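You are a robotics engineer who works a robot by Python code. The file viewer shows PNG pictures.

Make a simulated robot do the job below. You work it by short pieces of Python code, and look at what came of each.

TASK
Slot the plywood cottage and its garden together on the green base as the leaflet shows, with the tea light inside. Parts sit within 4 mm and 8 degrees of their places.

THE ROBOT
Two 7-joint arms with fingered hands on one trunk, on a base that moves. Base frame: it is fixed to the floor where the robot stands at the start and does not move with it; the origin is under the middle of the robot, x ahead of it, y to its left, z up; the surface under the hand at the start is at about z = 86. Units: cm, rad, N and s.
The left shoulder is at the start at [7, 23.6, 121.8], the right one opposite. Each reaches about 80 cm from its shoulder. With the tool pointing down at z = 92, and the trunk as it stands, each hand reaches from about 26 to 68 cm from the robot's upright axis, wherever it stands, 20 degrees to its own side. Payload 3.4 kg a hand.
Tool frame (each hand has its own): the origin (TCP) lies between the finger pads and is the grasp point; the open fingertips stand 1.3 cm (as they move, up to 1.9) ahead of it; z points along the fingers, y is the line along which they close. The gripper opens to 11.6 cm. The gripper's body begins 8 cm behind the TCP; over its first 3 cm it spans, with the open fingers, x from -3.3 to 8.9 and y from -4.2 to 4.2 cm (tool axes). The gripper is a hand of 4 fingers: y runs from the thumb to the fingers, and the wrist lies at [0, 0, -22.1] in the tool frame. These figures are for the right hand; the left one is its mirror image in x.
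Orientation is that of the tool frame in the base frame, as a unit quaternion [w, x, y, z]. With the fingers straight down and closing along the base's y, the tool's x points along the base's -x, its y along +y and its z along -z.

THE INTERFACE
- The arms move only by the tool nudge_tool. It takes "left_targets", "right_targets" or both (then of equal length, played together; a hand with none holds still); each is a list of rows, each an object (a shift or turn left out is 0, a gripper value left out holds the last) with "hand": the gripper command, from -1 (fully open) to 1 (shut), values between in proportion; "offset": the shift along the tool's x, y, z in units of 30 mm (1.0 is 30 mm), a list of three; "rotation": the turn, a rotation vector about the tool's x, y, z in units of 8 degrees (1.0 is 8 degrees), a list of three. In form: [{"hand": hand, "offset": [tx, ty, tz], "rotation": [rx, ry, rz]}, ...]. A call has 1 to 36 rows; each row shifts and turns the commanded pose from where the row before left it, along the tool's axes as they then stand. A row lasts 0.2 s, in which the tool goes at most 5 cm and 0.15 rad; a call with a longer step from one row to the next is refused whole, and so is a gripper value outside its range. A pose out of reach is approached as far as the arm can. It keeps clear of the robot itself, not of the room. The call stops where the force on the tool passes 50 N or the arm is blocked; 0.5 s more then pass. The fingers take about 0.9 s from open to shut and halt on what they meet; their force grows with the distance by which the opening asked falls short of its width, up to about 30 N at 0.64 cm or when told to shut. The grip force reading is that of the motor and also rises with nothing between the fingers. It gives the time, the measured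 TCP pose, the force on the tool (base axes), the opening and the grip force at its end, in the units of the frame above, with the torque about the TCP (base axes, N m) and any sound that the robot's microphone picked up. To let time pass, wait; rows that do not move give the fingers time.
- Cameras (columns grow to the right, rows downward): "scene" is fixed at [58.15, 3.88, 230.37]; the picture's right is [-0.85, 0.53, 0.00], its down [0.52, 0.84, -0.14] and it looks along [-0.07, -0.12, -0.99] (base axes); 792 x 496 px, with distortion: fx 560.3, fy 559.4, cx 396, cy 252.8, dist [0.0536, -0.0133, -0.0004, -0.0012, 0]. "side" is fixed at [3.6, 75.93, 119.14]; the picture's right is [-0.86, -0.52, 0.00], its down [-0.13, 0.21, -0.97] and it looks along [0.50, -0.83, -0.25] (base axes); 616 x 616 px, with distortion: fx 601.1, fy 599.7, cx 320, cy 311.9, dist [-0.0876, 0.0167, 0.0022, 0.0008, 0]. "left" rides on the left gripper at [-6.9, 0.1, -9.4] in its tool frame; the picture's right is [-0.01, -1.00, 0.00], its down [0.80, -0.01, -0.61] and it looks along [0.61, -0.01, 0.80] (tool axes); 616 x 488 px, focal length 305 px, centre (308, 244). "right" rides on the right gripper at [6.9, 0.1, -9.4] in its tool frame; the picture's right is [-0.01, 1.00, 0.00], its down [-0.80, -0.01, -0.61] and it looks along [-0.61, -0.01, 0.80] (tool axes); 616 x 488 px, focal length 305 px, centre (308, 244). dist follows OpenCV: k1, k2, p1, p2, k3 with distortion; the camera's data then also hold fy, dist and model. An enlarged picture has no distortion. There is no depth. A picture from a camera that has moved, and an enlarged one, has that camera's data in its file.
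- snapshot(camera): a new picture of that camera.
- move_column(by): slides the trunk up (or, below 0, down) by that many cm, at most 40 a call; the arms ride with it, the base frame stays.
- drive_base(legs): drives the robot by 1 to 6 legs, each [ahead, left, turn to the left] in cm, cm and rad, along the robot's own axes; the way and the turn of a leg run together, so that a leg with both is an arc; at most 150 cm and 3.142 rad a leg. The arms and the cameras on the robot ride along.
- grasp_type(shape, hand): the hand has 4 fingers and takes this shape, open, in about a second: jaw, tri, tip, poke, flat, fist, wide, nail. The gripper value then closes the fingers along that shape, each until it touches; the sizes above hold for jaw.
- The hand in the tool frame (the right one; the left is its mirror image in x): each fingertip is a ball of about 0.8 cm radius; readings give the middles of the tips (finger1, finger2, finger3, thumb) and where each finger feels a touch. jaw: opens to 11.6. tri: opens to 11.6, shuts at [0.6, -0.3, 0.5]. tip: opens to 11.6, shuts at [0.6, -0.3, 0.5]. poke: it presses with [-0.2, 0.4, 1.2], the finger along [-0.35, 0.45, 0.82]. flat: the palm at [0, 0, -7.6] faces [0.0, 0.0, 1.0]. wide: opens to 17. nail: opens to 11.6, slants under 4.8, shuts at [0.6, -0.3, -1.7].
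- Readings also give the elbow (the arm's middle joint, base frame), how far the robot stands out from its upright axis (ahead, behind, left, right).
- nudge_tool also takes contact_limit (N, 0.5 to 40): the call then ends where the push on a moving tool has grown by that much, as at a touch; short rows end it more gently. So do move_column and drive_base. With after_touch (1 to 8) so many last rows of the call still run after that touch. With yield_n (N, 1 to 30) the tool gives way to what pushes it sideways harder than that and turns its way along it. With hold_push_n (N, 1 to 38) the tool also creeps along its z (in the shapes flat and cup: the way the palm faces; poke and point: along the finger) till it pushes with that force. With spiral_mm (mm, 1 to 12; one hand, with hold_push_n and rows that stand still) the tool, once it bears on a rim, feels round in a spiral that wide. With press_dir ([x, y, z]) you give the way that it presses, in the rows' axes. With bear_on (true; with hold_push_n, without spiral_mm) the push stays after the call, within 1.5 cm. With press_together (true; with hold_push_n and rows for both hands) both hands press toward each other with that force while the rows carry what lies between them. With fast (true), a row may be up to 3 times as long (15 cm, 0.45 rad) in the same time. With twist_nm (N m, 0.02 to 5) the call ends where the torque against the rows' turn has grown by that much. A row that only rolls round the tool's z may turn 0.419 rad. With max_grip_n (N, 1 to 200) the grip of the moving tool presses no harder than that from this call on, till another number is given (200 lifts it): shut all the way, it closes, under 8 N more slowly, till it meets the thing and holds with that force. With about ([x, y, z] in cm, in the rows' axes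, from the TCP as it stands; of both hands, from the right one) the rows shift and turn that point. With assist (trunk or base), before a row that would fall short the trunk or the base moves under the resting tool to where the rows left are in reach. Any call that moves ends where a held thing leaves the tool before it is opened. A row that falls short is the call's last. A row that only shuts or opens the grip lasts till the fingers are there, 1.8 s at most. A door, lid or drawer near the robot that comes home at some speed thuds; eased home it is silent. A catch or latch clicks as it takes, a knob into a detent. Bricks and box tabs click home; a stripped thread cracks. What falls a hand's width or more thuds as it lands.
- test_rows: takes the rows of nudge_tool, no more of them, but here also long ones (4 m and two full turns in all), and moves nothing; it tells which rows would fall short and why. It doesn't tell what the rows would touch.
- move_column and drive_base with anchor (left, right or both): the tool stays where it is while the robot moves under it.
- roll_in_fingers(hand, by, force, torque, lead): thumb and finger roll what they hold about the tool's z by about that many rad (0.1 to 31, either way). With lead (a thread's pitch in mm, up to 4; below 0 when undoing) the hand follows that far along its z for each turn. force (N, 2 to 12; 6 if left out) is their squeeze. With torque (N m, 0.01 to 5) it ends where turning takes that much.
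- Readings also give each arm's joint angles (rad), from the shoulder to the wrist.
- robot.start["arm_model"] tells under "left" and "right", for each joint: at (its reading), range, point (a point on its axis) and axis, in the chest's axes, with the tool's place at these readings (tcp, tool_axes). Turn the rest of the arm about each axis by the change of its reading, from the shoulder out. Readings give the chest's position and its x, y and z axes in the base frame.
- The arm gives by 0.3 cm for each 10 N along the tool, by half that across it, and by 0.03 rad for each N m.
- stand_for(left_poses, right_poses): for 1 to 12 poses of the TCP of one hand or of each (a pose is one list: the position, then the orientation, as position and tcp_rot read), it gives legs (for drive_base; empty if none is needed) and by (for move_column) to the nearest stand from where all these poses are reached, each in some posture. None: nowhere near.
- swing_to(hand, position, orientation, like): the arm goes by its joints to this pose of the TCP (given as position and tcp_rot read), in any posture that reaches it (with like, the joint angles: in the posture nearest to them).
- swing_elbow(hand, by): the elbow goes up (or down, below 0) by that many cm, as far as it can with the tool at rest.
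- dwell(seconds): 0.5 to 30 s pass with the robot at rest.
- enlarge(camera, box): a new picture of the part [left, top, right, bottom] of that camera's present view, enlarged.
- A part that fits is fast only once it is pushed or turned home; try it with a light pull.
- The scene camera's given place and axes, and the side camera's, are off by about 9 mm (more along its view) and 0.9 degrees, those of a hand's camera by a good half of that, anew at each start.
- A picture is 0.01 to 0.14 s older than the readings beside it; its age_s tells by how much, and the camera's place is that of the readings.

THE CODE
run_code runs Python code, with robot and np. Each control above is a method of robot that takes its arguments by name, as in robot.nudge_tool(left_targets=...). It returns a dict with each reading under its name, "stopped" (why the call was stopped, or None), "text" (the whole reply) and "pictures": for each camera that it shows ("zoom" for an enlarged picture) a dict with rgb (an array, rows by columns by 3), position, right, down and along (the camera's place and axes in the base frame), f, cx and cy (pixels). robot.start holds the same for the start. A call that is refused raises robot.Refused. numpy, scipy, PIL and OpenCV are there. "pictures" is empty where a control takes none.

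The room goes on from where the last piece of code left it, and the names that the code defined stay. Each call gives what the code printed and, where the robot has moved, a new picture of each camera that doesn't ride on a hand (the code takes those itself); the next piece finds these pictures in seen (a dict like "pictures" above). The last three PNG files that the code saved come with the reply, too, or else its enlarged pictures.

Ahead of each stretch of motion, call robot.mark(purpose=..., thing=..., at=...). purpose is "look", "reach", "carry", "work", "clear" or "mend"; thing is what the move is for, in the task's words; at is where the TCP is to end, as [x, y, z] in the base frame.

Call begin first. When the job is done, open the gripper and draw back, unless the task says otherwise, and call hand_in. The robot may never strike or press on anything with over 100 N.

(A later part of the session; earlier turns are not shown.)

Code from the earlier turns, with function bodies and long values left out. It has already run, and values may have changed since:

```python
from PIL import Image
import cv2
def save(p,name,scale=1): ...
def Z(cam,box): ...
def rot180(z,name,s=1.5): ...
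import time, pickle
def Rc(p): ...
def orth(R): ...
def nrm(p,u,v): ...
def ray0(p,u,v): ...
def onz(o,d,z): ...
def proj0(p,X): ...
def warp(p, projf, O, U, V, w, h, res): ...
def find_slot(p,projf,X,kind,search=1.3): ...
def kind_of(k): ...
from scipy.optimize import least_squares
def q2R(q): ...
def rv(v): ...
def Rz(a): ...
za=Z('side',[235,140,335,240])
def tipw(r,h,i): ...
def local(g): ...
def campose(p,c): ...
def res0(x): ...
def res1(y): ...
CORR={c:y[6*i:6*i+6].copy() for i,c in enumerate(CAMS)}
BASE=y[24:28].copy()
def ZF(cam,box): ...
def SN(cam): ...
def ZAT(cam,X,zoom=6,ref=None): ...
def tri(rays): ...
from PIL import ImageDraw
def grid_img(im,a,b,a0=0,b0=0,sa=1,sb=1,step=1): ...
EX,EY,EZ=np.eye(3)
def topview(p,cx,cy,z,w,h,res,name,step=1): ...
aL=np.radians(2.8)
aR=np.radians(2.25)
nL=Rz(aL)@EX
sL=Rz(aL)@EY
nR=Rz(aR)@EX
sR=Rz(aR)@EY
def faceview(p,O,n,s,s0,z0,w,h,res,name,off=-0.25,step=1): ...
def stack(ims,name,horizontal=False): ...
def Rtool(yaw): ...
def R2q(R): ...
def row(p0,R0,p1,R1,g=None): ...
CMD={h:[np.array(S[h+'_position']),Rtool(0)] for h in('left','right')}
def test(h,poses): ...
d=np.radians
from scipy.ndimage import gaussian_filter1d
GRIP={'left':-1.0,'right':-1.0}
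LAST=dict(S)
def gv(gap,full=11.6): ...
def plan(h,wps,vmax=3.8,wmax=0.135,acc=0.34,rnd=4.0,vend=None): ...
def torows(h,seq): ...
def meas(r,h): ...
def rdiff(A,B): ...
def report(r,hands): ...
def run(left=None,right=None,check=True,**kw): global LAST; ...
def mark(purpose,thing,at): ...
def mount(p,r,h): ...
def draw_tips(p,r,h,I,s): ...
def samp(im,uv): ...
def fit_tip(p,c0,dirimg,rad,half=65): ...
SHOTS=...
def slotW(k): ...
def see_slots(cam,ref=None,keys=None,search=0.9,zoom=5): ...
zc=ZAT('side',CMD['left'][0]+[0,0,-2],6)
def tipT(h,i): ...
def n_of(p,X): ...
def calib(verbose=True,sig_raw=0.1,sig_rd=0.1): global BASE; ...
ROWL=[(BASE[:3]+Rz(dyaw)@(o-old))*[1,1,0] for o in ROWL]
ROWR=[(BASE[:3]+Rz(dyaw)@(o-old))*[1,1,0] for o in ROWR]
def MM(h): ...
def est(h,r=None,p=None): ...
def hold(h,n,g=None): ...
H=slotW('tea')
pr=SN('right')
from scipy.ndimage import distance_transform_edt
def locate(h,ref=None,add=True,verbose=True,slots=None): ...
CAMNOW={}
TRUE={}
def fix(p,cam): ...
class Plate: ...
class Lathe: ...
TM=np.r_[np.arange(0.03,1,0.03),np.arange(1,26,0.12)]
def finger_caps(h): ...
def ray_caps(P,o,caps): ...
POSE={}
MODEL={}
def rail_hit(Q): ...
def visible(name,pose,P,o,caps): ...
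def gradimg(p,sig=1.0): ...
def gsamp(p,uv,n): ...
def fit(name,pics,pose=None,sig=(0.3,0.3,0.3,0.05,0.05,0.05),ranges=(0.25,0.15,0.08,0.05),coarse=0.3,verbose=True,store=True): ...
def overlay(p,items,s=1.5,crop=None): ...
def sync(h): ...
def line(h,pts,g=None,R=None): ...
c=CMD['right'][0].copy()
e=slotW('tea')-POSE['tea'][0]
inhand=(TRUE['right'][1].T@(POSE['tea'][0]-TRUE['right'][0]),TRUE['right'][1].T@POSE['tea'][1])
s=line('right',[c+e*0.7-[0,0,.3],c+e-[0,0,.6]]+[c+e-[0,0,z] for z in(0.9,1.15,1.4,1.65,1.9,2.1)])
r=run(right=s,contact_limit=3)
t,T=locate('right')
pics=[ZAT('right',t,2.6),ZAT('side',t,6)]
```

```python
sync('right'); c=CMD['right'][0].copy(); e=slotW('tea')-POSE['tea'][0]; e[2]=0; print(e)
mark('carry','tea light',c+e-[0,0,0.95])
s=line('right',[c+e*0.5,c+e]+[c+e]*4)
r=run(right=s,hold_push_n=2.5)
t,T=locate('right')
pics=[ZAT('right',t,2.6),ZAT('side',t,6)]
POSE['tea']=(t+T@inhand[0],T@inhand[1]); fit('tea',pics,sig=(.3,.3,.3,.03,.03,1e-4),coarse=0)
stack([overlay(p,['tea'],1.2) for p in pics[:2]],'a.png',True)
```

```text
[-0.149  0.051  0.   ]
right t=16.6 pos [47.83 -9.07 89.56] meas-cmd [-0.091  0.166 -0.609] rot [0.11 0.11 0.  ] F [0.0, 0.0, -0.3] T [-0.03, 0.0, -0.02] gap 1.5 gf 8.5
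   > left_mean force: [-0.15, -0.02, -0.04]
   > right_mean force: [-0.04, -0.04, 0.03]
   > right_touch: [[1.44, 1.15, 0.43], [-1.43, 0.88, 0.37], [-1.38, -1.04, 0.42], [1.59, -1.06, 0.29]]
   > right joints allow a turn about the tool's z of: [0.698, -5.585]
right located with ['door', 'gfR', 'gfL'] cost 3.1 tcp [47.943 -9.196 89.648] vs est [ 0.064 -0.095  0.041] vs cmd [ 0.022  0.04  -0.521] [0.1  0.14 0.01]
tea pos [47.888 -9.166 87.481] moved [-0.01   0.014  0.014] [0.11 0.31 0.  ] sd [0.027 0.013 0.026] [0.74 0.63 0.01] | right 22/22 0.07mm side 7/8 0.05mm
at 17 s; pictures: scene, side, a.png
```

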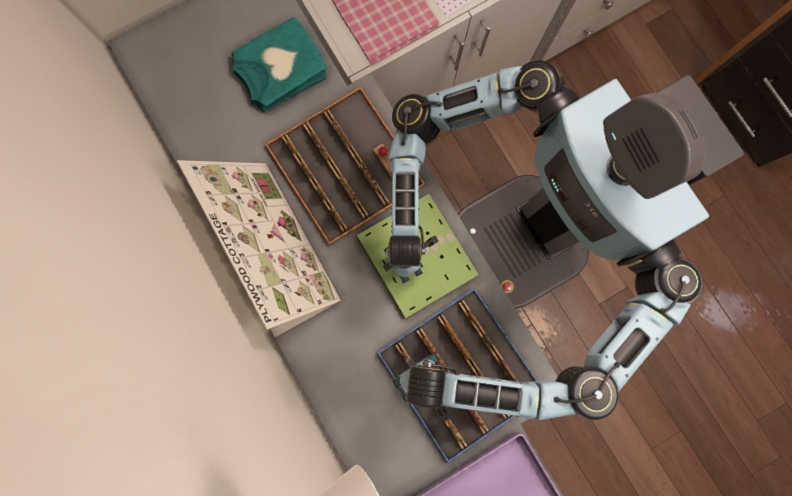

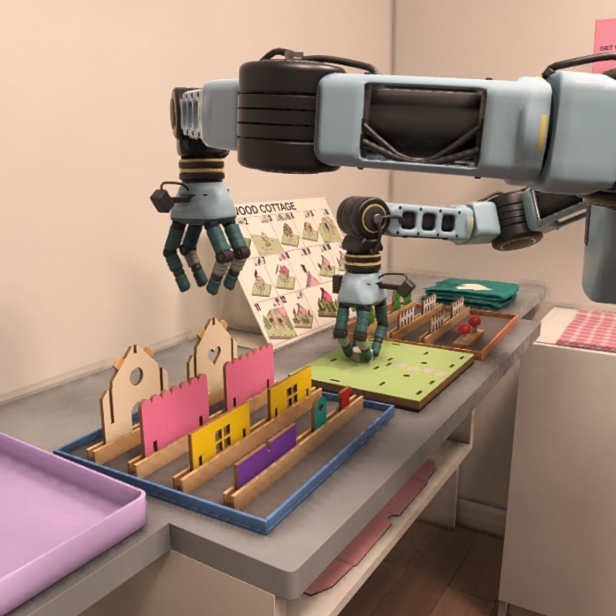

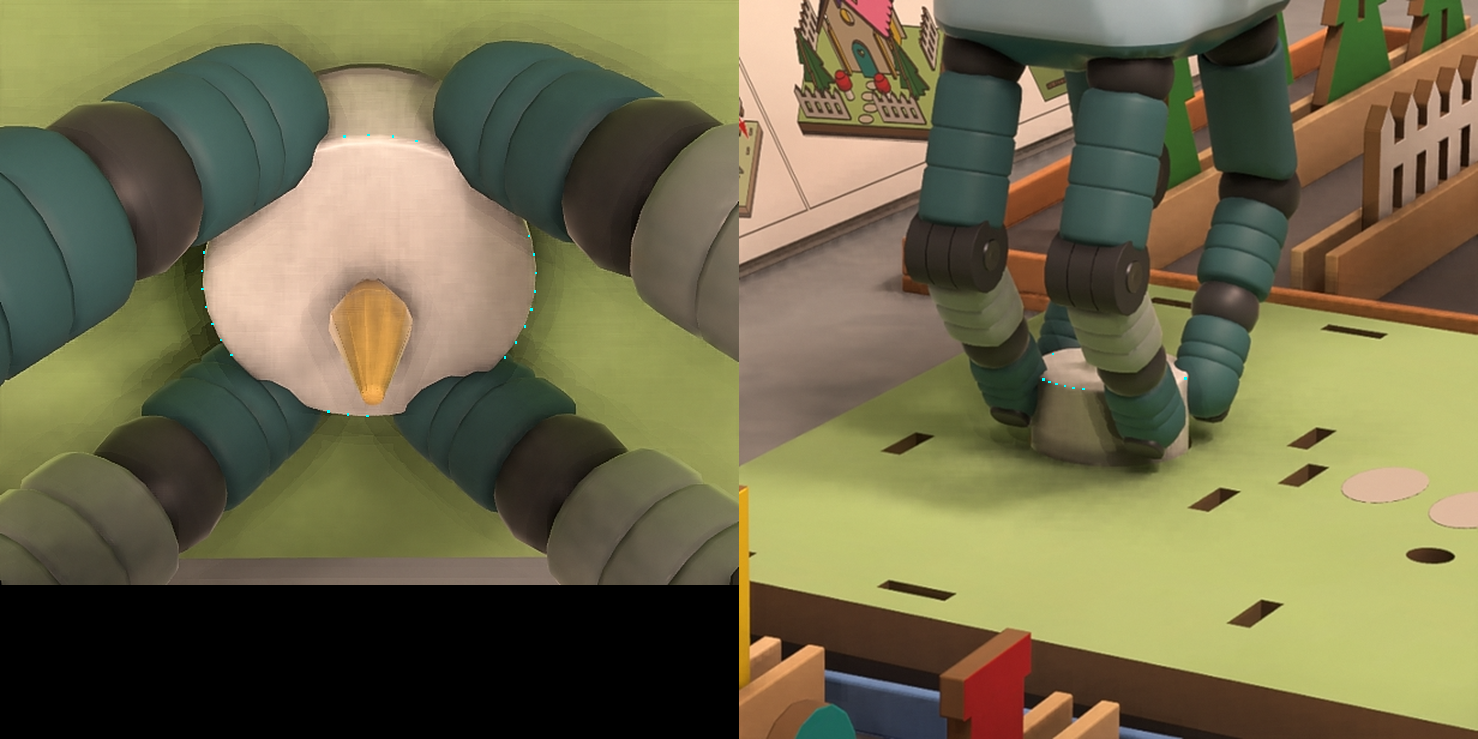

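```python
sync('right'); c=CMD['right'][0].copy()
mark('carry','tea light',c-[0,0,0.4])
r=run(right=line('right',[c-[0,0,.2],c-[0,0,.4]]),contact_limit=4)
if r['stopped']: sync('right')
c=CMD['right'][0].copy()
PARK=np.array([31,-21,102.]); RP=Rtool(d(35))
mark('clear','tea light',PARK)
s=hold('right',1,gv(3.6))+hold('right',1,gv(4.2)); GRIP['right']=gv(4.2)
s+=plan('right',[(c+[0,0,7],CMD['right'][1],gv(6)),(PARK,RP,-1)])
r=run(right=s)
t,T=locate('right')
pics=[ZAT('right',slotW('tea'),4),ZAT('side',slotW('tea'),6)]
POSE['tea']=(slotW('tea')-[0,0,1.0],np.eye(3)); fit('tea',pics,sig=(.1,.1,.3,.03,.03,1e-4),coarse=0.5)
stack([overlay(p,['tea'],1.2) for p in pics[:2]],'a.png',True); save(SN('right'),'b.png',1.5)
```

```text
right t=17.4 pos [47.84 -9.15 89.32] meas-cmd [-0.103  0.046  0.072] rot [0.11 0.11 0.  ] F [-0.5, -0.8, -0.9] T [0.01, 0.0, -0.01] gap 1.5 gf 8.4
   > right_touch: [[1.37, 1.12, 0.38], [-1.49, 0.92, 0.36], [-1.38, -1.13, 0.4], [1.58, -1.05, 0.36]]
   > right joints allow a turn about the tool's z of: [0.698, -5.585]
right t=21.6 pos [ 31.02 -21.06 102.07] meas-cmd [ 0.02 -0.06  0.07] rot [ 0.07 -0.22 -0.09] F [-1.3, 0.7, -0.4] T [0.01, 0.02, 0.0] gap 11.6 gf 0.0
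   > right joints allow a turn about the tool's z of: [0.698, -5.061]
right located with ['fRo', 'fRi', 'fLi', 'tR', 'tL', 'mR', 'mL', 'door', 'gfR', 'gfL', 'gbR', 'gbL', 'sRf', 'sRb', 'sLb', 'sLf'] cost 1.6 tcp [ 31.017 -21.08  102.05 ] vs est [-0.008 -0.023 -0.025] vs cmd [ 0.017 -0.08   0.05 ] [ 0.02 -0.1  -0.14]
tea pos [47.815 -9.245 86.888] moved [-0.068 -0.02  -0.046] [-0.42  0.    0.  ] sd [0.014 0.011 0.008] [0.28 0.29 0.01] | right 47/48 0.10mm side 48/48 0.10mm
at 22 s; pictures: scene, side, a.png, b.png
```

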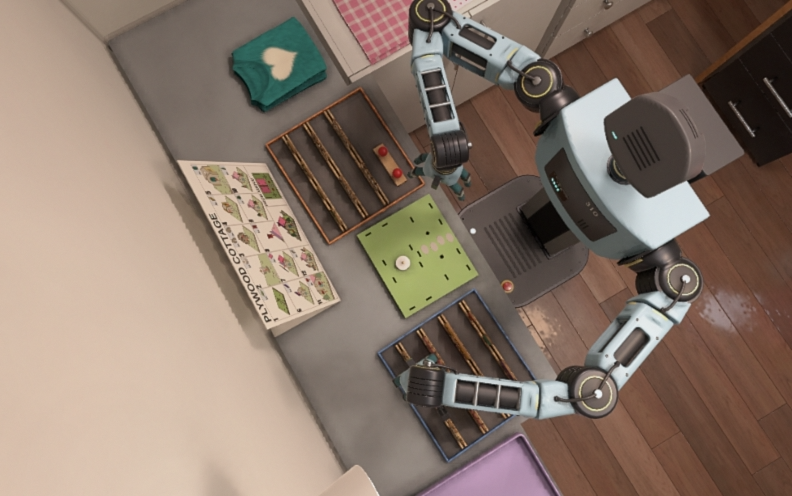

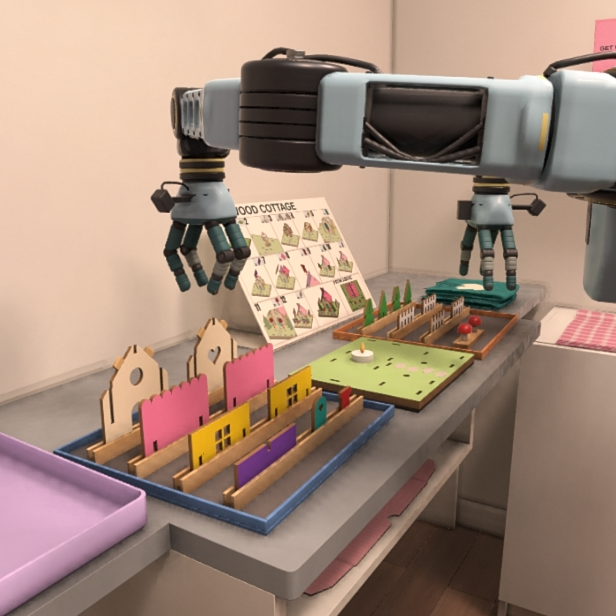

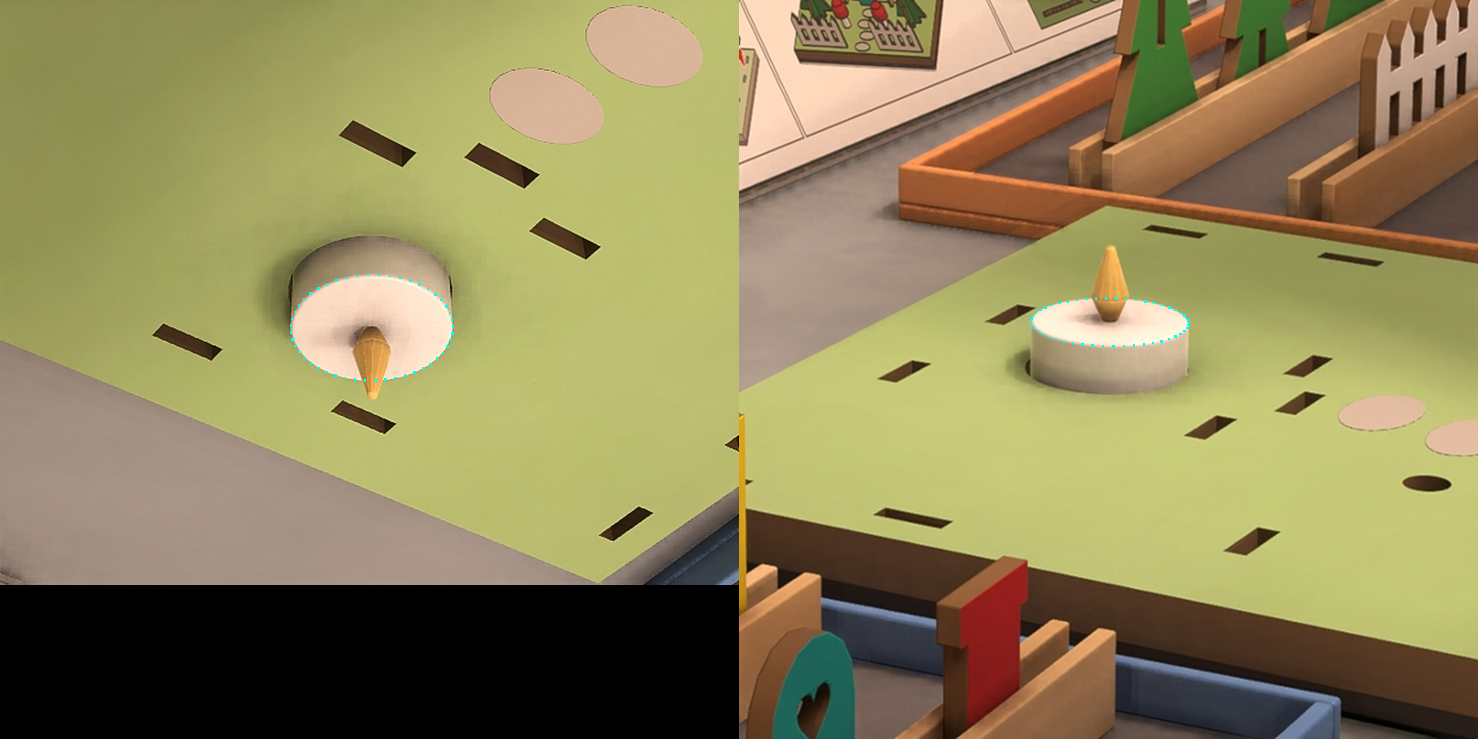

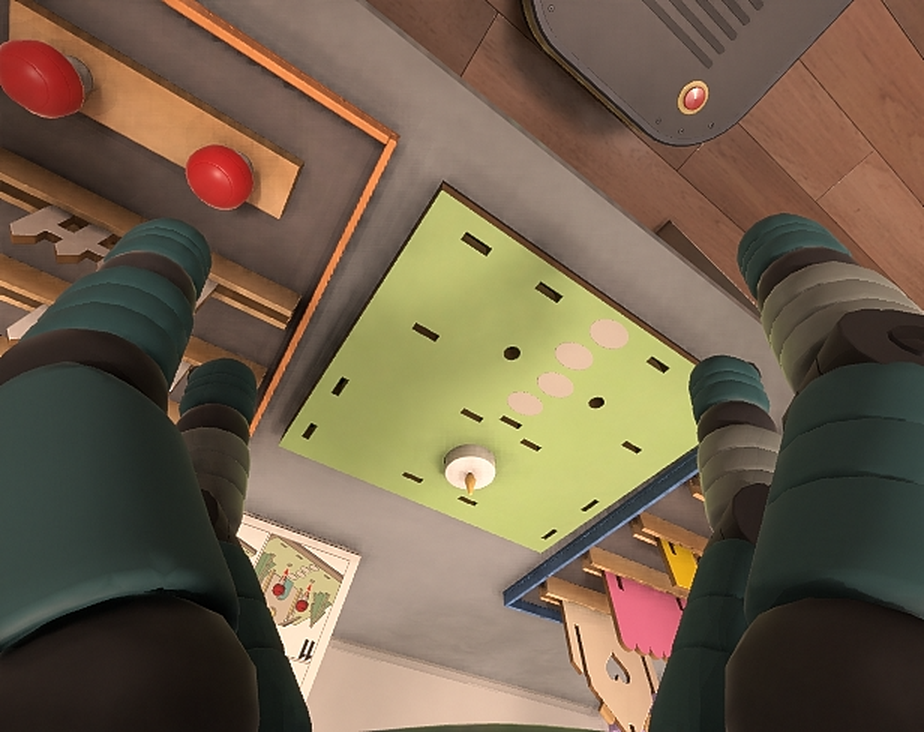

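```python
def mirror(half): return [p for p in half]+[(-s,h) for s,h in half[::-1] if s!=0]
def arc(cs,ch,r,a0,a1,n=8): return [(cs+r*np.cos(a),ch+r*np.sin(a)) for a in np.radians(np.linspace(a0,a1,n))]
def rect(s0,s1,h0,h1): return [(s0,h0),(s1,h0),(s1,h1),(s0,h1)]
def tab(c): return [(c-.8,0),(c-.8,-.85),(c-.65,-1.1),(c+.65,-1.1),(c+.8,-.85),(c+.8,0)]
q=np.sqrt(.5)
def rtab(u,w): return (2.225+q*u+q*w,9.455-q*u+q*w)
ghalf=tab(2.6)+[(5.42,0),(5.42,6.26),(4.58,7.1),(4.47,6.95),(4.47,2.9),(3.93,2.9),(3.93,7.0),(3.78,7.25),(3.78,7.9),rtab(.7,0),rtab(.7,.55),rtab(.55,.8),rtab(-.55,.8),rtab(-.7,.55),rtab(-.7,0),(0.44,11.24),(.27,11.0),(.27,10.2)]
gskip=lambda m: m[1]<-0.8 or (abs(m[0])+m[1]>12.4 and m[1]>8.5)
tt=np.linspace(0,2*np.pi,40,endpoint=False)
heart=[(1.52*np.sin(a)**3,5.95+(13*np.cos(a)-5*np.cos(2*a)-2*np.cos(3*a)-np.cos(4*a))*0.0925) for a in tt]
MODEL['gB']=Plate(mirror(ghalf),[heart],skip=lambda m:gskip(m) or (abs(m[0])<1.7 and 4<m[1]<7.5))
MODEL['gF']=Plate(mirror(arc(0,2.8,1.3,90,0,7)[1:]+[(1.3,0)]+ghalf)+[(0,4.1)],[arc(0,7.34,1.1,0,340,18)],skip=gskip)
def bnotch(c,dep): return [(c-.42,0),(c-.27,.3),(c-.27,dep),(c+.27,dep),(c+.27,.3),(c+.42,0)]
wall=Plate(mirror(bnotch(4,3.08)+[(5.2,0),(5.2,6)]),[rect(a,a+1.2,b,b+1.2) for a in(-1.35,.15) for b in(2.02,3.52)])
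MODEL['wL']=MODEL['wR']=wall
MODEL['ridge']=Plate(mirror(bnotch(4,1.0)+[(5.6,0),(5.6,4.6),(.43,4.6),(.27,4.3),(.27,3.7)]),skip=lambda m:3.4<abs(m[0])<4.6 and 0.01<m[1]<2)
MODEL['door']=Plate(mirror(tab(0)[3:]+[(1.5,0)]+arc(0,3.2,1.5,0,90,7)[:-1]+[(0,4.7)]),skip=gskip)
MODEL['chim']=Plate(mirror(bnotch(0,0.9)[3:]+[(1.1,0),(1.1,3.62),(1.4,3.62),(1.4,4.42)]),skip=lambda m:abs(m[0])<.5 and m[1]<2)
sc=[]
for c_ in np.arange(4.8,-4.9,-1.6): sc+=arc(c_,7.68,.8,0,180,9)[:-1]
roof=Plate([(-5.6,0),(5.6,0)]+sc+[(-5.6,7.68)],[rect(c_-.3,c_+.3,1.78,3.28) for c_ in(-4,4)])
MODEL['rL']=MODEL['rR']=roof
tA=Plate(mirror(tab(0)[3:]+[(.8,.8),(2.7,.8),(1.43,3.18),(2.07,3.18),(.78,6.15),(.42,6.15),(.27,5.9),(.27,2.98)]),skip=lambda m:m[1]<0.79)
tB=Plate(mirror(bnotch(0,3.03)[3:]+[(.8,0),(.8,.8),(2.7,.8),(1.43,3.18),(2.07,3.18),(0,7.73)]),skip=lambda m:m[1]<0.79)
MODEL['aL']=MODEL['aR']=tA; MODEL['bL']=MODEL['bR']=tB
top=[]
for c_ in (3.5,1.75,0,-1.75,-3.5): top+=[(c_+.5,2.78),(c_+.5,3.38),(c_,3.98),(c_-.5,3.38),(c_-.5,2.78)]
fence=Plate([(-4,0)]+tab(-2.5)+tab(2.5)+[(4,0)]+top[1:-1],[rect(c_-.375,c_+.375,.78,2.08) for c_ in(-2.625,-.875,.875,2.625)],skip=gskip)
for k in('f1','f2','f3','f4'): MODEL[k]=fence
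FL=86.58
for k,(i,s_,tb) in {'gF':(0,7.4,1.1),'gB':(0,-7.55,1.1),'rL':(1,7.5,0),'rR':(1,-7.5,0),'wL':(2,7.5,0),'wR':(2,-7.5,0),'ridge':(3,8.05,0),'door':(3,-3.45,1.1),'chim':(3,-10.4,0)}.items():
    POSE[k]=(ROWL[i]+sL*s_+EZ*(FL+tb),Rz(aL))
for k,(i,s_,tb) in {'aL':(0,11.0,1.1),'bL':(0,3.7,0),'aR':(0,-3.65,1.1),'bR':(0,-10.95,0),'f1':(1,7.03,1.1),'f2':(2,7.03,1.1),'f3':(1,-7,1.1),'f4':(2,-7,1.1)}.items():
    POSE[k]=(ROWR[i]+sR*s_+EZ*(FL+tb),Rz(aR))
calib(False); print(BASE)
locate('right',add=False); locate('left',add=False)
def ZP(cam,name,pose=None,ref=None,margin=1.25):
    f=ref or SN(cam); t,R=pose or POSE[name]; P=t+MODEL[name].pts@R.T; dz=(P-f['position'])@f['along']
    if (dz<1).all(): return None
    uv=proj0(f,P[dz>1]); Hh,W=f['rgb'].shape[:2]; uv=uv[(uv[:,0]>0)&(uv[:,0]<W)&(uv[:,1]>0)&(uv[:,1]<Hh)]
    if len(uv)<5: return None
    lo,hi=uv.min(0),uv.max(0); c=(lo+hi)/2; zm=np.clip(min(W/max(1,hi[0]-lo[0]),Hh/max(1,hi[1]-lo[1]))/margin,1,6); hw,hh=W/2/zm,Hh/2/zm
    u=np.clip(c[0],hw,W-hw); v=np.clip(c[1],hh,Hh-hh)
    return ZF(cam,[u-hw,v-hh,u+hw,v+hh])
def look(name,cams=('left','right','side','scene'),show='a.png',s=1.15,extra=(),**kw):
    pics=[p for p in (ZP(c,name) for c in cams) if p is not None]
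    fit(name,pics,**kw)
    if show:
        ims=[overlay(p,[name]+list(extra),s) for p in pics]
        if len(ims)>2:
            W=max(i.width for i in ims); Hh=max(i.height for i in ims); I=Image.new('RGB',(2*W,2*Hh))
            for j,i in enumerate(ims): I.paste(i,((j%2)*W,(j//2)*Hh))
            I.save(show)
        else: stack(ims,show,True)
    return POSE[name]
t0=time.time()
look('gB',show='a.png'); look('gF',show=None)
for k in('wR','rR','door','chim','ridge','wL','rL'): look(k,show='b.png' if k=='wR' else None)
print(time.time()-t0)
```

```text
[47.87  -9.218 87.93  -0.001]
right located with ['fRo', 'fRi', 'fLi', 'tR', 'tL', 'mR', 'mL', 'door', 'gfR', 'gfL', 'gbR', 'gbL', 'sRf', 'sRb', 'sLb', 'sLf'] cost 1.1 tcp [ 31.004 -21.081 102.04 ] vs est [-0.021 -0.024 -0.035] vs cmd [ 0.004 -0.081  0.04 ] [ 0.05 -0.15 -0.14]
left located with ['gbR', 'sRf', 'sRb', 'sLb'] cost 0.3 tcp [ 58.857  15.85  104.429] vs est [-0.049  0.023  0.011] vs cmd [-0.018 -0.028 -0.049] [-0.24  0.13 -0.26]
gB pos [59.075 15.349 87.765] moved [-0.133 -0.012  0.082] [ 0.05 -1.72 -0.18] sd [0.006 0.01  0.02 ] [0.16 0.08 0.09] | left 192/216 0.12mm right 16/16 0.08mm side 196/207 0.12mm scene 35/49 0.11mm
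gF pos [58.13  30.522 87.772] moved [-0.242  0.161  0.091] [ 0.93 -0.66  0.26] sd [0.018 0.019 0.022] [0.26 0.21 0.17] | side 291/312 0.10mm scene 115/167 0.16mm
wR pos [46.151 14.748 86.527] moved [ 0.067 -0.047 -0.053] [ 0.22 -0.29 -0.08] sd [0.007 0.007 0.009] [0.14 0.19 0.09] | left 273/275 0.09mm right 91/201 0.07mm side 288/288 0.08mm scene 80/143 0.22mm
rR pos [52.627 15.041 86.546] moved [ 0.057 -0.052 -0.034] [-0.02 -0.1  -0.05] sd [0.006 0.006 0.011] [0.11 0.12 0.06] | left 141/142 0.07mm right 78/88 0.08mm side 184/184 0.05mm scene 54/61 0.27mm
door pos [39.456 18.414 87.618] moved [ 0.068 -0.1   -0.062] [-0.02 -0.2  -0.02] sd [0.009 0.005 0.015] [0.31 0.29 0.29] | left 51/51 0.05mm side 50/50 0.05mm scene 23/23 0.15mm
chim pos [39.799 11.424 86.503] moved [ 0.066 -0.147 -0.077] [-0.05 -0.23  0.09] sd [0.011 0.009 0.008] [0.32 0.35 0.29] | left 63/63 0.03mm right 7/34 0.17mm side 62/62 0.05mm scene 31/33 0.14mm
ridge pos [38.9   29.911 86.538] moved [ 0.067 -0.089 -0.042] [-0.02 -0.32 -0.04] sd [0.03  0.028 0.013] [0.2  0.77 0.15] | side 146/146 0.03mm scene 70/124 0.15mm
wL pos [45.324 29.81  86.583] moved [-0.011  0.049  0.003] [ 0.   -0.03  0.06] sd [0.019 0.025 0.015] [0.28 0.38 0.16] | side 299/299 0.07mm scene 30/144 0.18mm
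rL pos [51.865 30.057 86.565] moved [ 0.031 -0.017 -0.015] [-0.02 -0.08 -0.  ] sd [0.02  0.021 0.017] [0.25 0.28 0.12] | side 201/205 0.07mm scene 62/116 0.07mm
44.30498480796814
at 22 s; pictures: a.png, b.png
```

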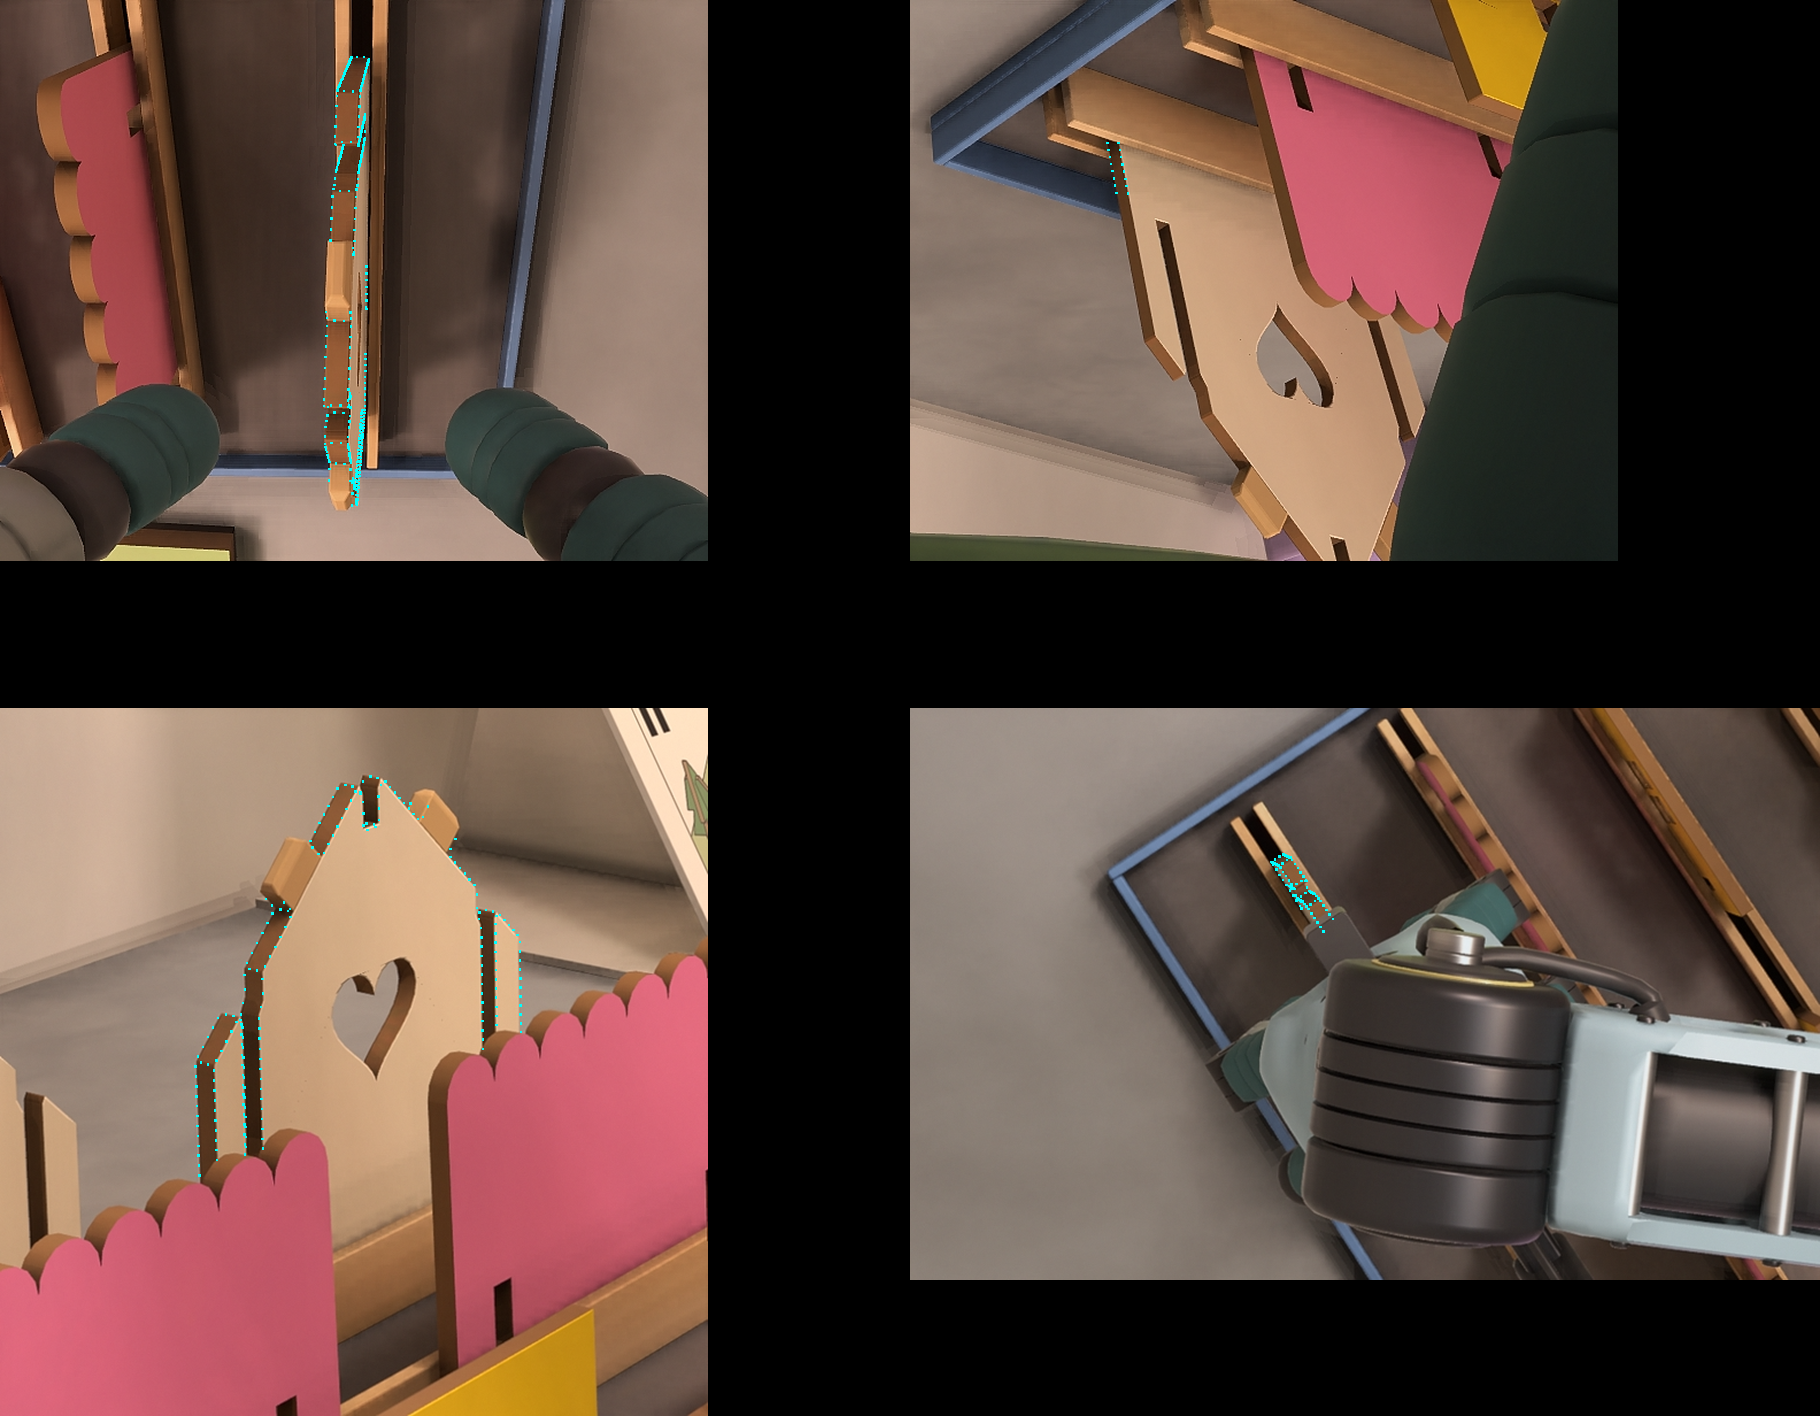

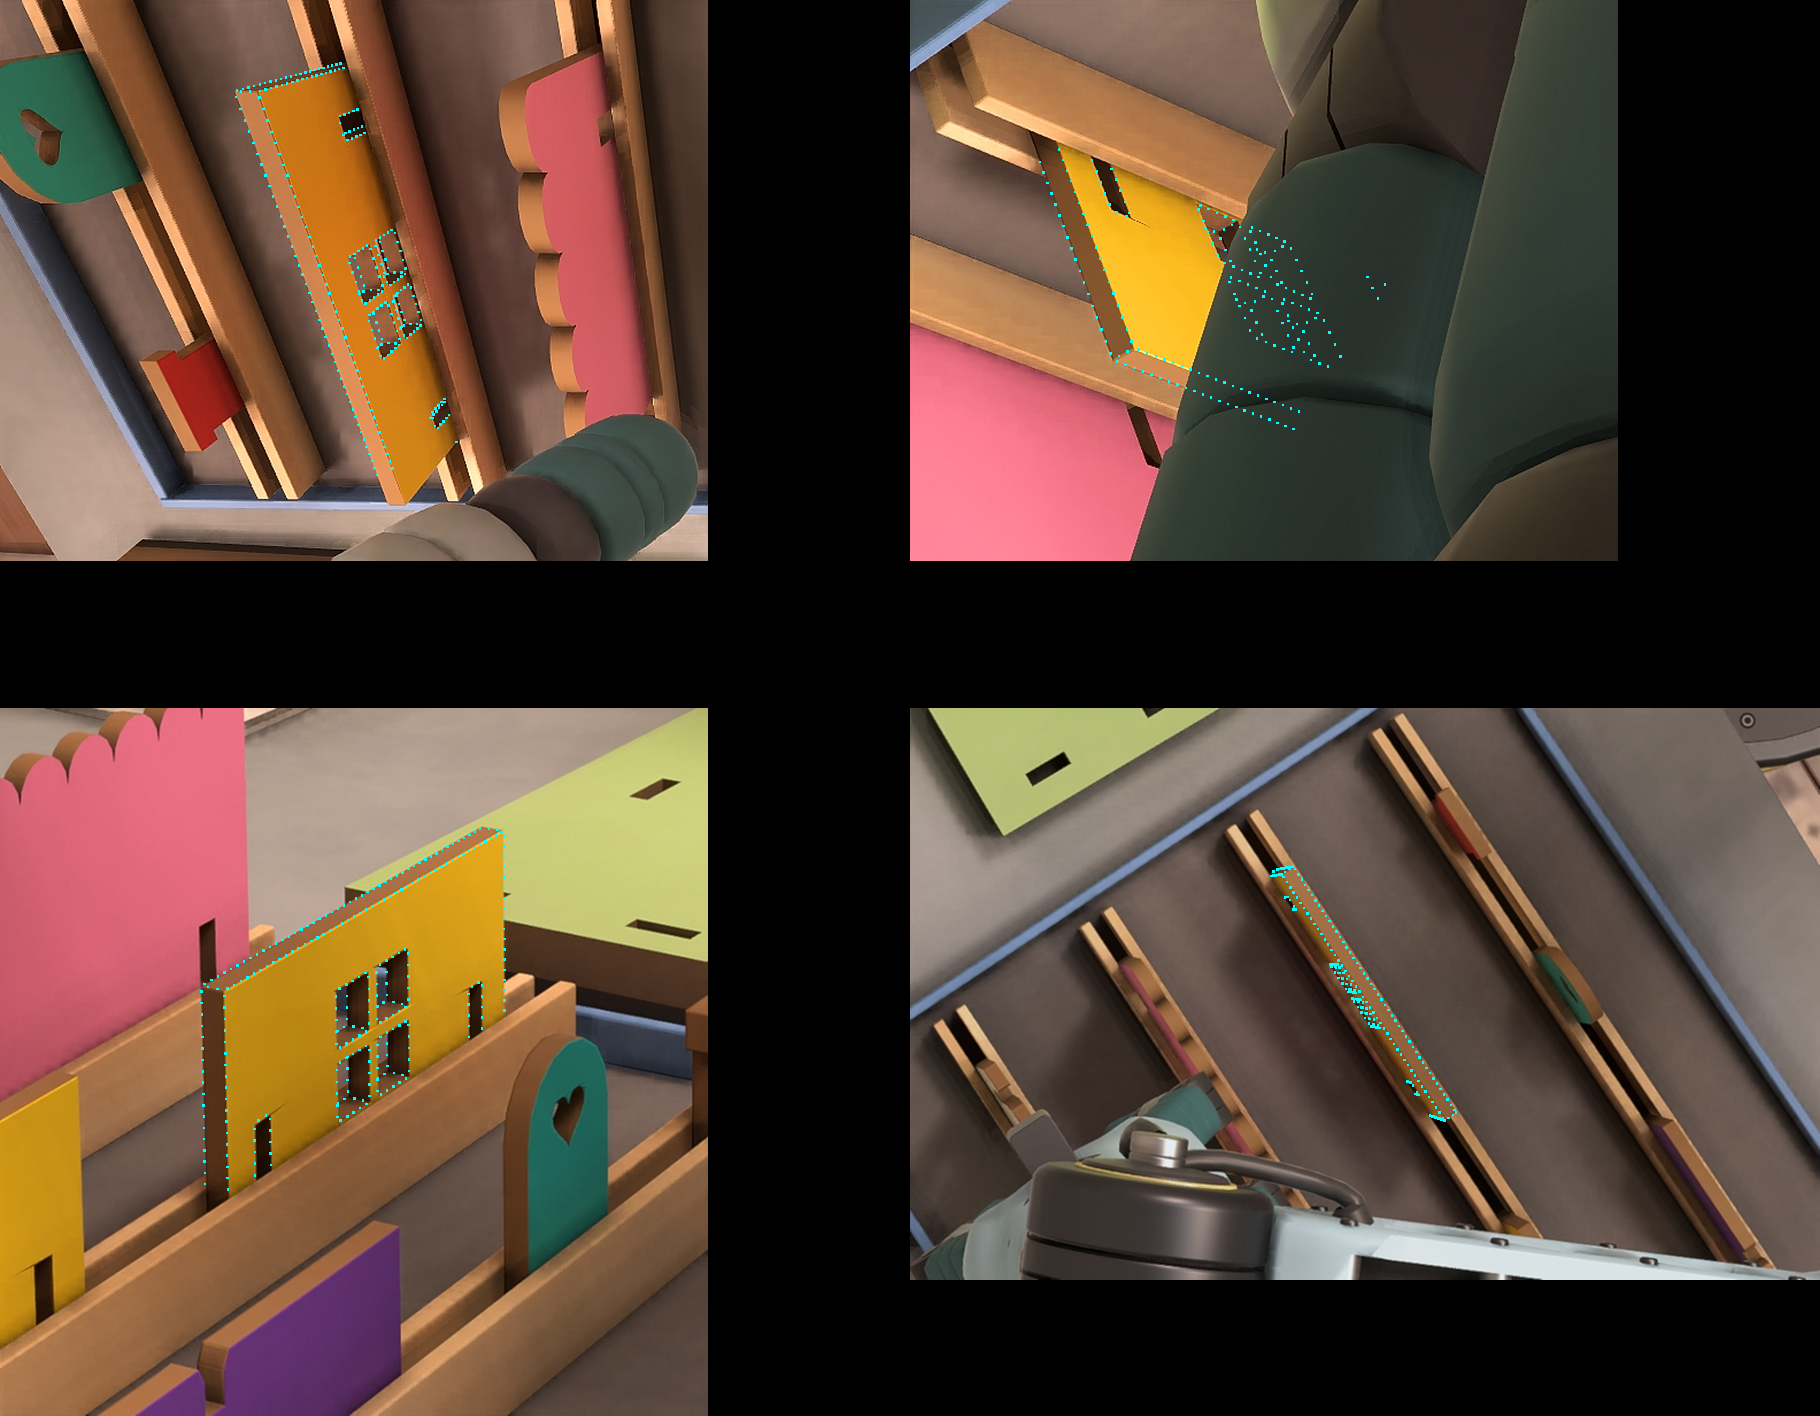

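```python
def onplane(o,dd,P,n): return o+dd*((P-o)@n)/(dd@n)
t,T=TRUE['left']
for (u,v),xx in(((566,141),-2.95),((718,108),.85),((234,72),.85)):
    print(T.T@(onplane(*ray0(fix({**zc,'position':zc['raw'][0],'right':zc['raw'][1][:,0],'down':zc['raw'][1][:,1],'along':zc['raw'][1][:,2]},'side'),u/1.5,v/1.5),t+T[:,0]*xx,T[:,0])-t))
t=SHOTS[0]['rd'][0]+SHOTS[0]['d'][:3]; T=Rtool(0)
for (u,v),xx in(((242,385),-.85),((446,384),2.95),((820,375),2.95)):
    print(T.T@(onplane(*ray0(fix(za,'side'),u/1.5,v/1.5),t+T[:,0]*xx,T[:,0])-t))
def grasp_pose(name,hgt,yawsign,ds=0):
    """jaw grip from above across the thickness; tip middles at height hgt of the part"""
    t,R=POSE[name]; yaw=np.arctan2(R[1,0],R[0,0]); G=Rtool(yaw+yawsign*d(90))
    return t+R@np.array([0,ds,hgt])+EZ*0.4,G
p,G=grasp_pose('gB',8.2,1); print(p)
sync('left')
mark('reach','heart gable',p)
s=plan('left',[(p+EZ*4,G,None),(p,G,gv(2.2))],vmax=2.5)
r=run(left=s)
t,T=locate('left'); print('off',T.T@(p-t))
look('gB',cams=('left','side'),coarse=0)
```

```text
[-2.95   4.851 -3.948]
[ 0.85   4.737 -3.933]
[ 0.85  -4.66  -3.933]
[-0.85   5.567 -4.285]
[ 2.95   5.693 -4.327]
[ 2.95  -4.944 -4.278]
[58.829 15.329 96.361]
left t=23.8 pos [58.94 15.35 96.27] meas-cmd [ 0.111  0.021 -0.091] rot [-0.24  0.08 -0.03] F [-0.2, 0.2, -0.7] T [0.01, -0.01, -0.02] gap 2.17 gf 0.0
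   > left joints allow a turn about the tool's z of: [3.665, -2.269]
left located with ['fLi', 'fLo', 'gbR', 'gbL', 'sRb'] cost 0.9 tcp [58.869 15.411 96.346] vs est [-0.026  0.052 -0.041] vs cmd [ 0.04   0.082 -0.015] [-0.2   0.13 -0.08]
off [ 0.08   0.044 -0.015]
gB pos [59.089 15.347 87.784] moved [ 0.01  -0.004  0.019] [ 0.02 -0.06  0.19] sd [0.007 0.013 0.022] [0.22 0.13 0.09] | left 180/189 0.10mm side 173/179 0.10mm
at 24 s; pictures: scene, side, a.png
```

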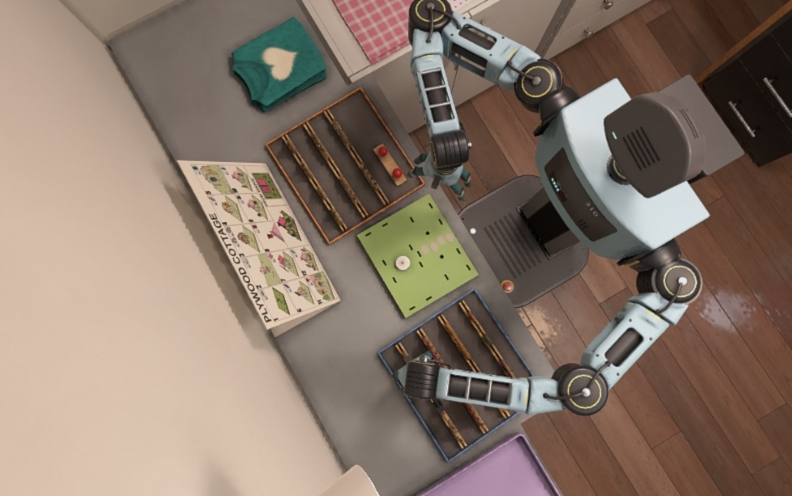

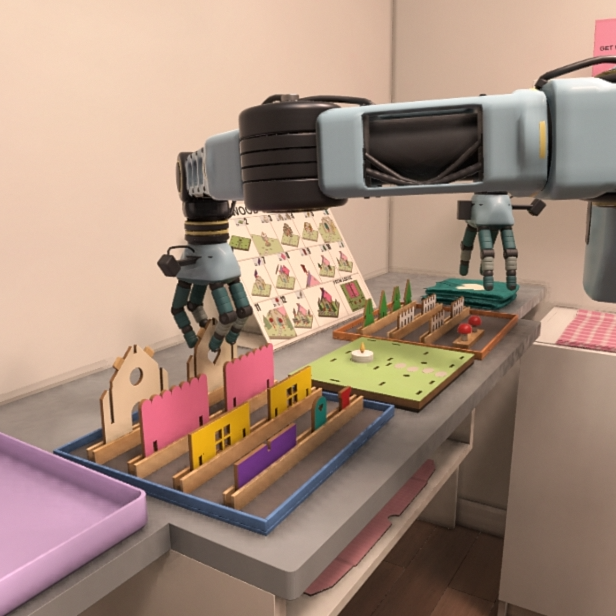

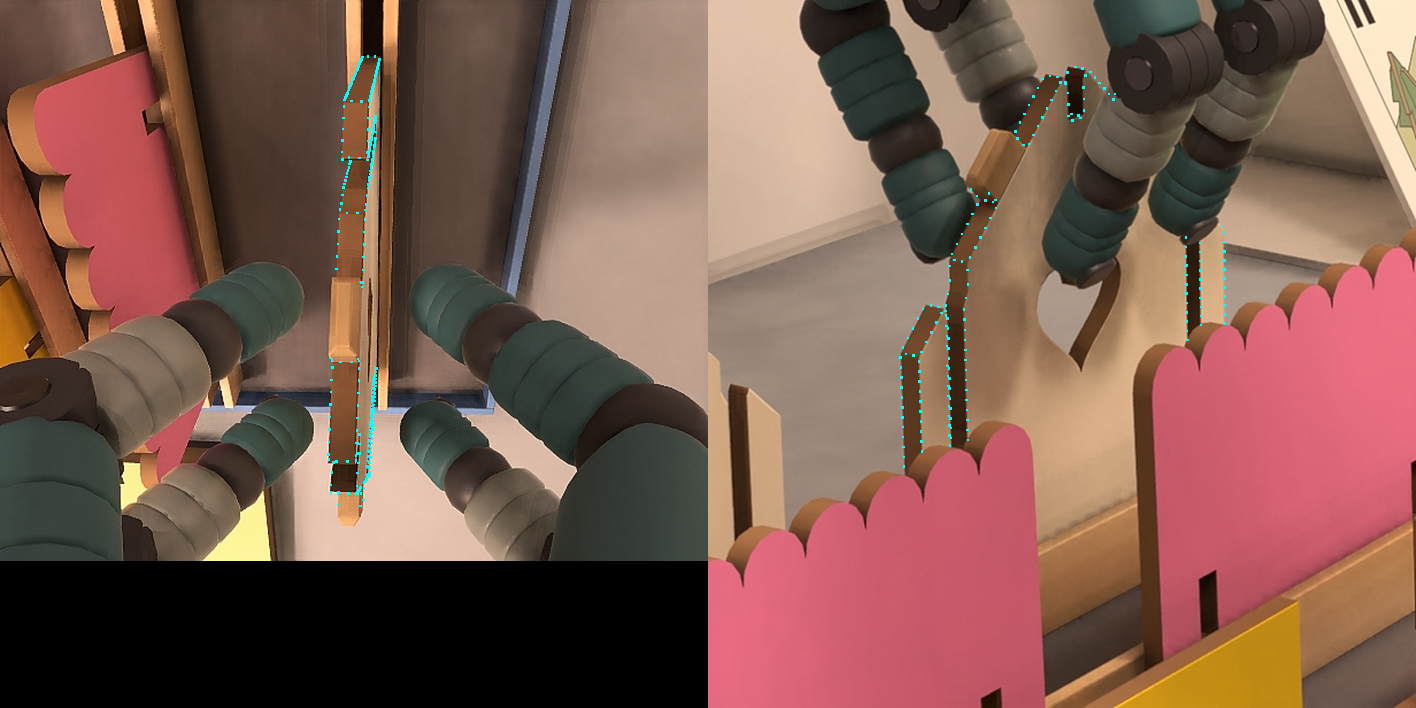

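```python
def finger_pts(h,tips=None):
    out=[]
    for i,tp in enumerate(tips if tips is not None else LAST[h+'_fingertips']):
        tp=np.array(tp); sx=[1,-1,-1,1][i]*(1 if h=='right' else -1); sy=[1,1,-1,-1][i]; b=np.array([sx*1.9,sy*2.9,-8.05])
        dd=tp-b; L=np.linalg.norm(dd); o=np.array([0,sy,0.]); o=o-dd*(o@dd)/L**2; o/=np.linalg.norm(o); a=(4.5**2-25+L*L)/(2*L)
        out.append((b,b+dd/L*a+o*np.sqrt(max(0,4.5**2-a*a)),tp))
    return out
def finger_caps(h):
    t,T=TRUE[h] if h in TRUE and h in CAMNOW and CAMNOW[h][0]==LAST['clock'] else meas(LAST,h); caps=[]
    for b,k,tp in finger_pts(h):
        caps+=[(t+T@b,t+T@k,1.3),(t+T@k,t+T@(k+(tp-k)*0.5),1.15),(t+T@k,t+T@tp,0.92)]
    for sx in(-1,1): caps+=[(t+T@np.array([sx*1.,-2,-10.3]),t+T@np.array([sx*1.,2,-10.3]),2.4)]
    caps+=[(t+T@np.array([0,0,-13.]),t+T@np.array([0,0,-23.]),3.5),(t+T@np.array([0,0,-22.]),t+T@np.array([0,0,-23.]),5.5)]
    if True: caps+=[(t+T@np.array([0,0,-22.]),np.array(LAST[h+'_elbow']),4.5)]
    return caps
def relpose(h,name):
    t,T=TRUE[h]; p,R=POSE[name]; return T.T@(p-t),T.T@R
def carry_pose(h,name):
    t,T=TRUE[h]; POSE[name]=(t+T@HELD[h][0],T@HELD[h][1])
def tool_for(h,p,R):
    T=R@HELD[h][1].T; return p-T@HELD[h][0],T
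def refresh(h):
    # a hand that stood still keeps its located pose
    if h in CAMNOW: CAMNOW[h]=(LAST['clock'],)+tuple(CAMNOW[h][1:])
HELD={}
def BW(a,b,c=0): return BASE[:3]+Rz(BASE[3])@np.array([a,b,c],float)
HELD['left']=relpose('left','gB')
mark('reach','heart gable',CMD['left'][0])
r=run(left=hold('left',1,1.0),max_grip_n=200); print(r['left_fingertips'])
c=CMD['left'][0].copy(); G=CMD['left'][1]
tp,TT=tool_for('left',BW(4,0,2.0),Rz(BASE[3])); print(tp,rdiff(TT,Rtool(d(90))))
mark('carry','heart gable',tp)
TT=Rtool(d(90)+BASE[3]); tp=BW(4,0,2.0)+[0,0,HELD['left'][0][2]]
s=plan('left',[(c+EZ*2.6,G,None),(c+EZ*6,None,None),(tp+EZ*3.5,TT,None),(tp,TT,None)],rnd=2.5)
r=run(left=s); print(r['left_joint angles'],r['chest position'])
locate('left'); locate('right',add=False)
carry_pose('left','gB'); POSE['gB']=(POSE['gB'][0],POSE['gB'][1])
look('gB',cams=('left','right','side'),sig=(.3,.2,.2,.03,.06,.02),coarse=0.4); print(rdiff(POSE['gB'][1],Rz(BASE[3])),POSE['gB'][0]-BW(4,0))
```

```text
left t=25.4 pos [58.87 15.38 96.21] meas-cmd [ 0.041  0.051 -0.151] rot [-0.08  0.08 -0.35] F [0.9, 0.7, 0.5] T [0.03, -0.02, -0.11] gap 0.0 gf 29.5
   > left_mean force: [0.15, 0.23, 0.11]
   > left_touch: [[-1.86, 0.35, 0.42], [1.92, 0.29, 0.45], [1.83, -0.12, 0.37], [-1.89, -0.06, 0.51]]
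   > right_mean force: [-0.07, 0.16, -0.03]
   > left joints allow a turn about the tool's z of: [3.665, -2.269]
[[-1.89, 0.89, 0.41], [1.99, 0.9, 0.43], [1.93, -0.58, 0.41], [-1.92, -0.56, 0.41]]
[51.92  -9.138 98.494] [-0.267  1.915 -0.355]
left t=28.4 pos [51.75 -9.26 98.49] meas-cmd [-0.12  -0.036 -0.001] rot [-0.16  0.16 -0.24] F [0.0, 0.0, -2.0] T [0.0, 0.01, 0.02] gap 0.0 gf 30.4
   > left_touch: [[-1.85, 0.36, 0.39], [1.83, 0.38, 0.4], [1.97, -0.13, 0.39], [-1.92, -0.08, 0.4]]
   > left joints allow a turn about the tool's z of: [4.014, -1.92]
[1.55, -0.197, -1.573, 0.829, -1.587, 1.557, 1.023] [0.35, -0.18, 121.71]
left located with ['fRi', 'mR', 'mL', 'door', 'gfR', 'gfL'] cost 2.7 tcp [51.685 -9.25  98.568] vs est [-0.042  0.09  -0.052] vs cmd [-0.186 -0.026  0.077] [-0.16  0.15 -0.21]
right located with ['fRo', 'fRi', 'fLi', 'tR', 'tL', 'mR', 'mL', 'door', 'gfR', 'gfL', 'gbR', 'gbL', 'sRf', 'sRb', 'sLb', 'sLf'] cost 1.0 tcp [ 30.982 -21.152 102.048] vs est [ 0.003 -0.007  0.032] vs cmd [-0.018 -0.152  0.048] [ 0.02 -0.03 -0.13]
gB pos [51.794 -9.325 90.092] moved [-0.133  0.009  0.088] [-0.14 -0.34  0.36] sd [0.007 0.008 0.016] [0.14 0.09 0.1 ] | left 158/173 0.09mm right 293/309 0.15mm side 206/289 0.15mm
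[-0.044 -2.106  0.43 ] [-0.076 -0.1    2.162]
at 28 s; pictures: scene, side, a.png
```

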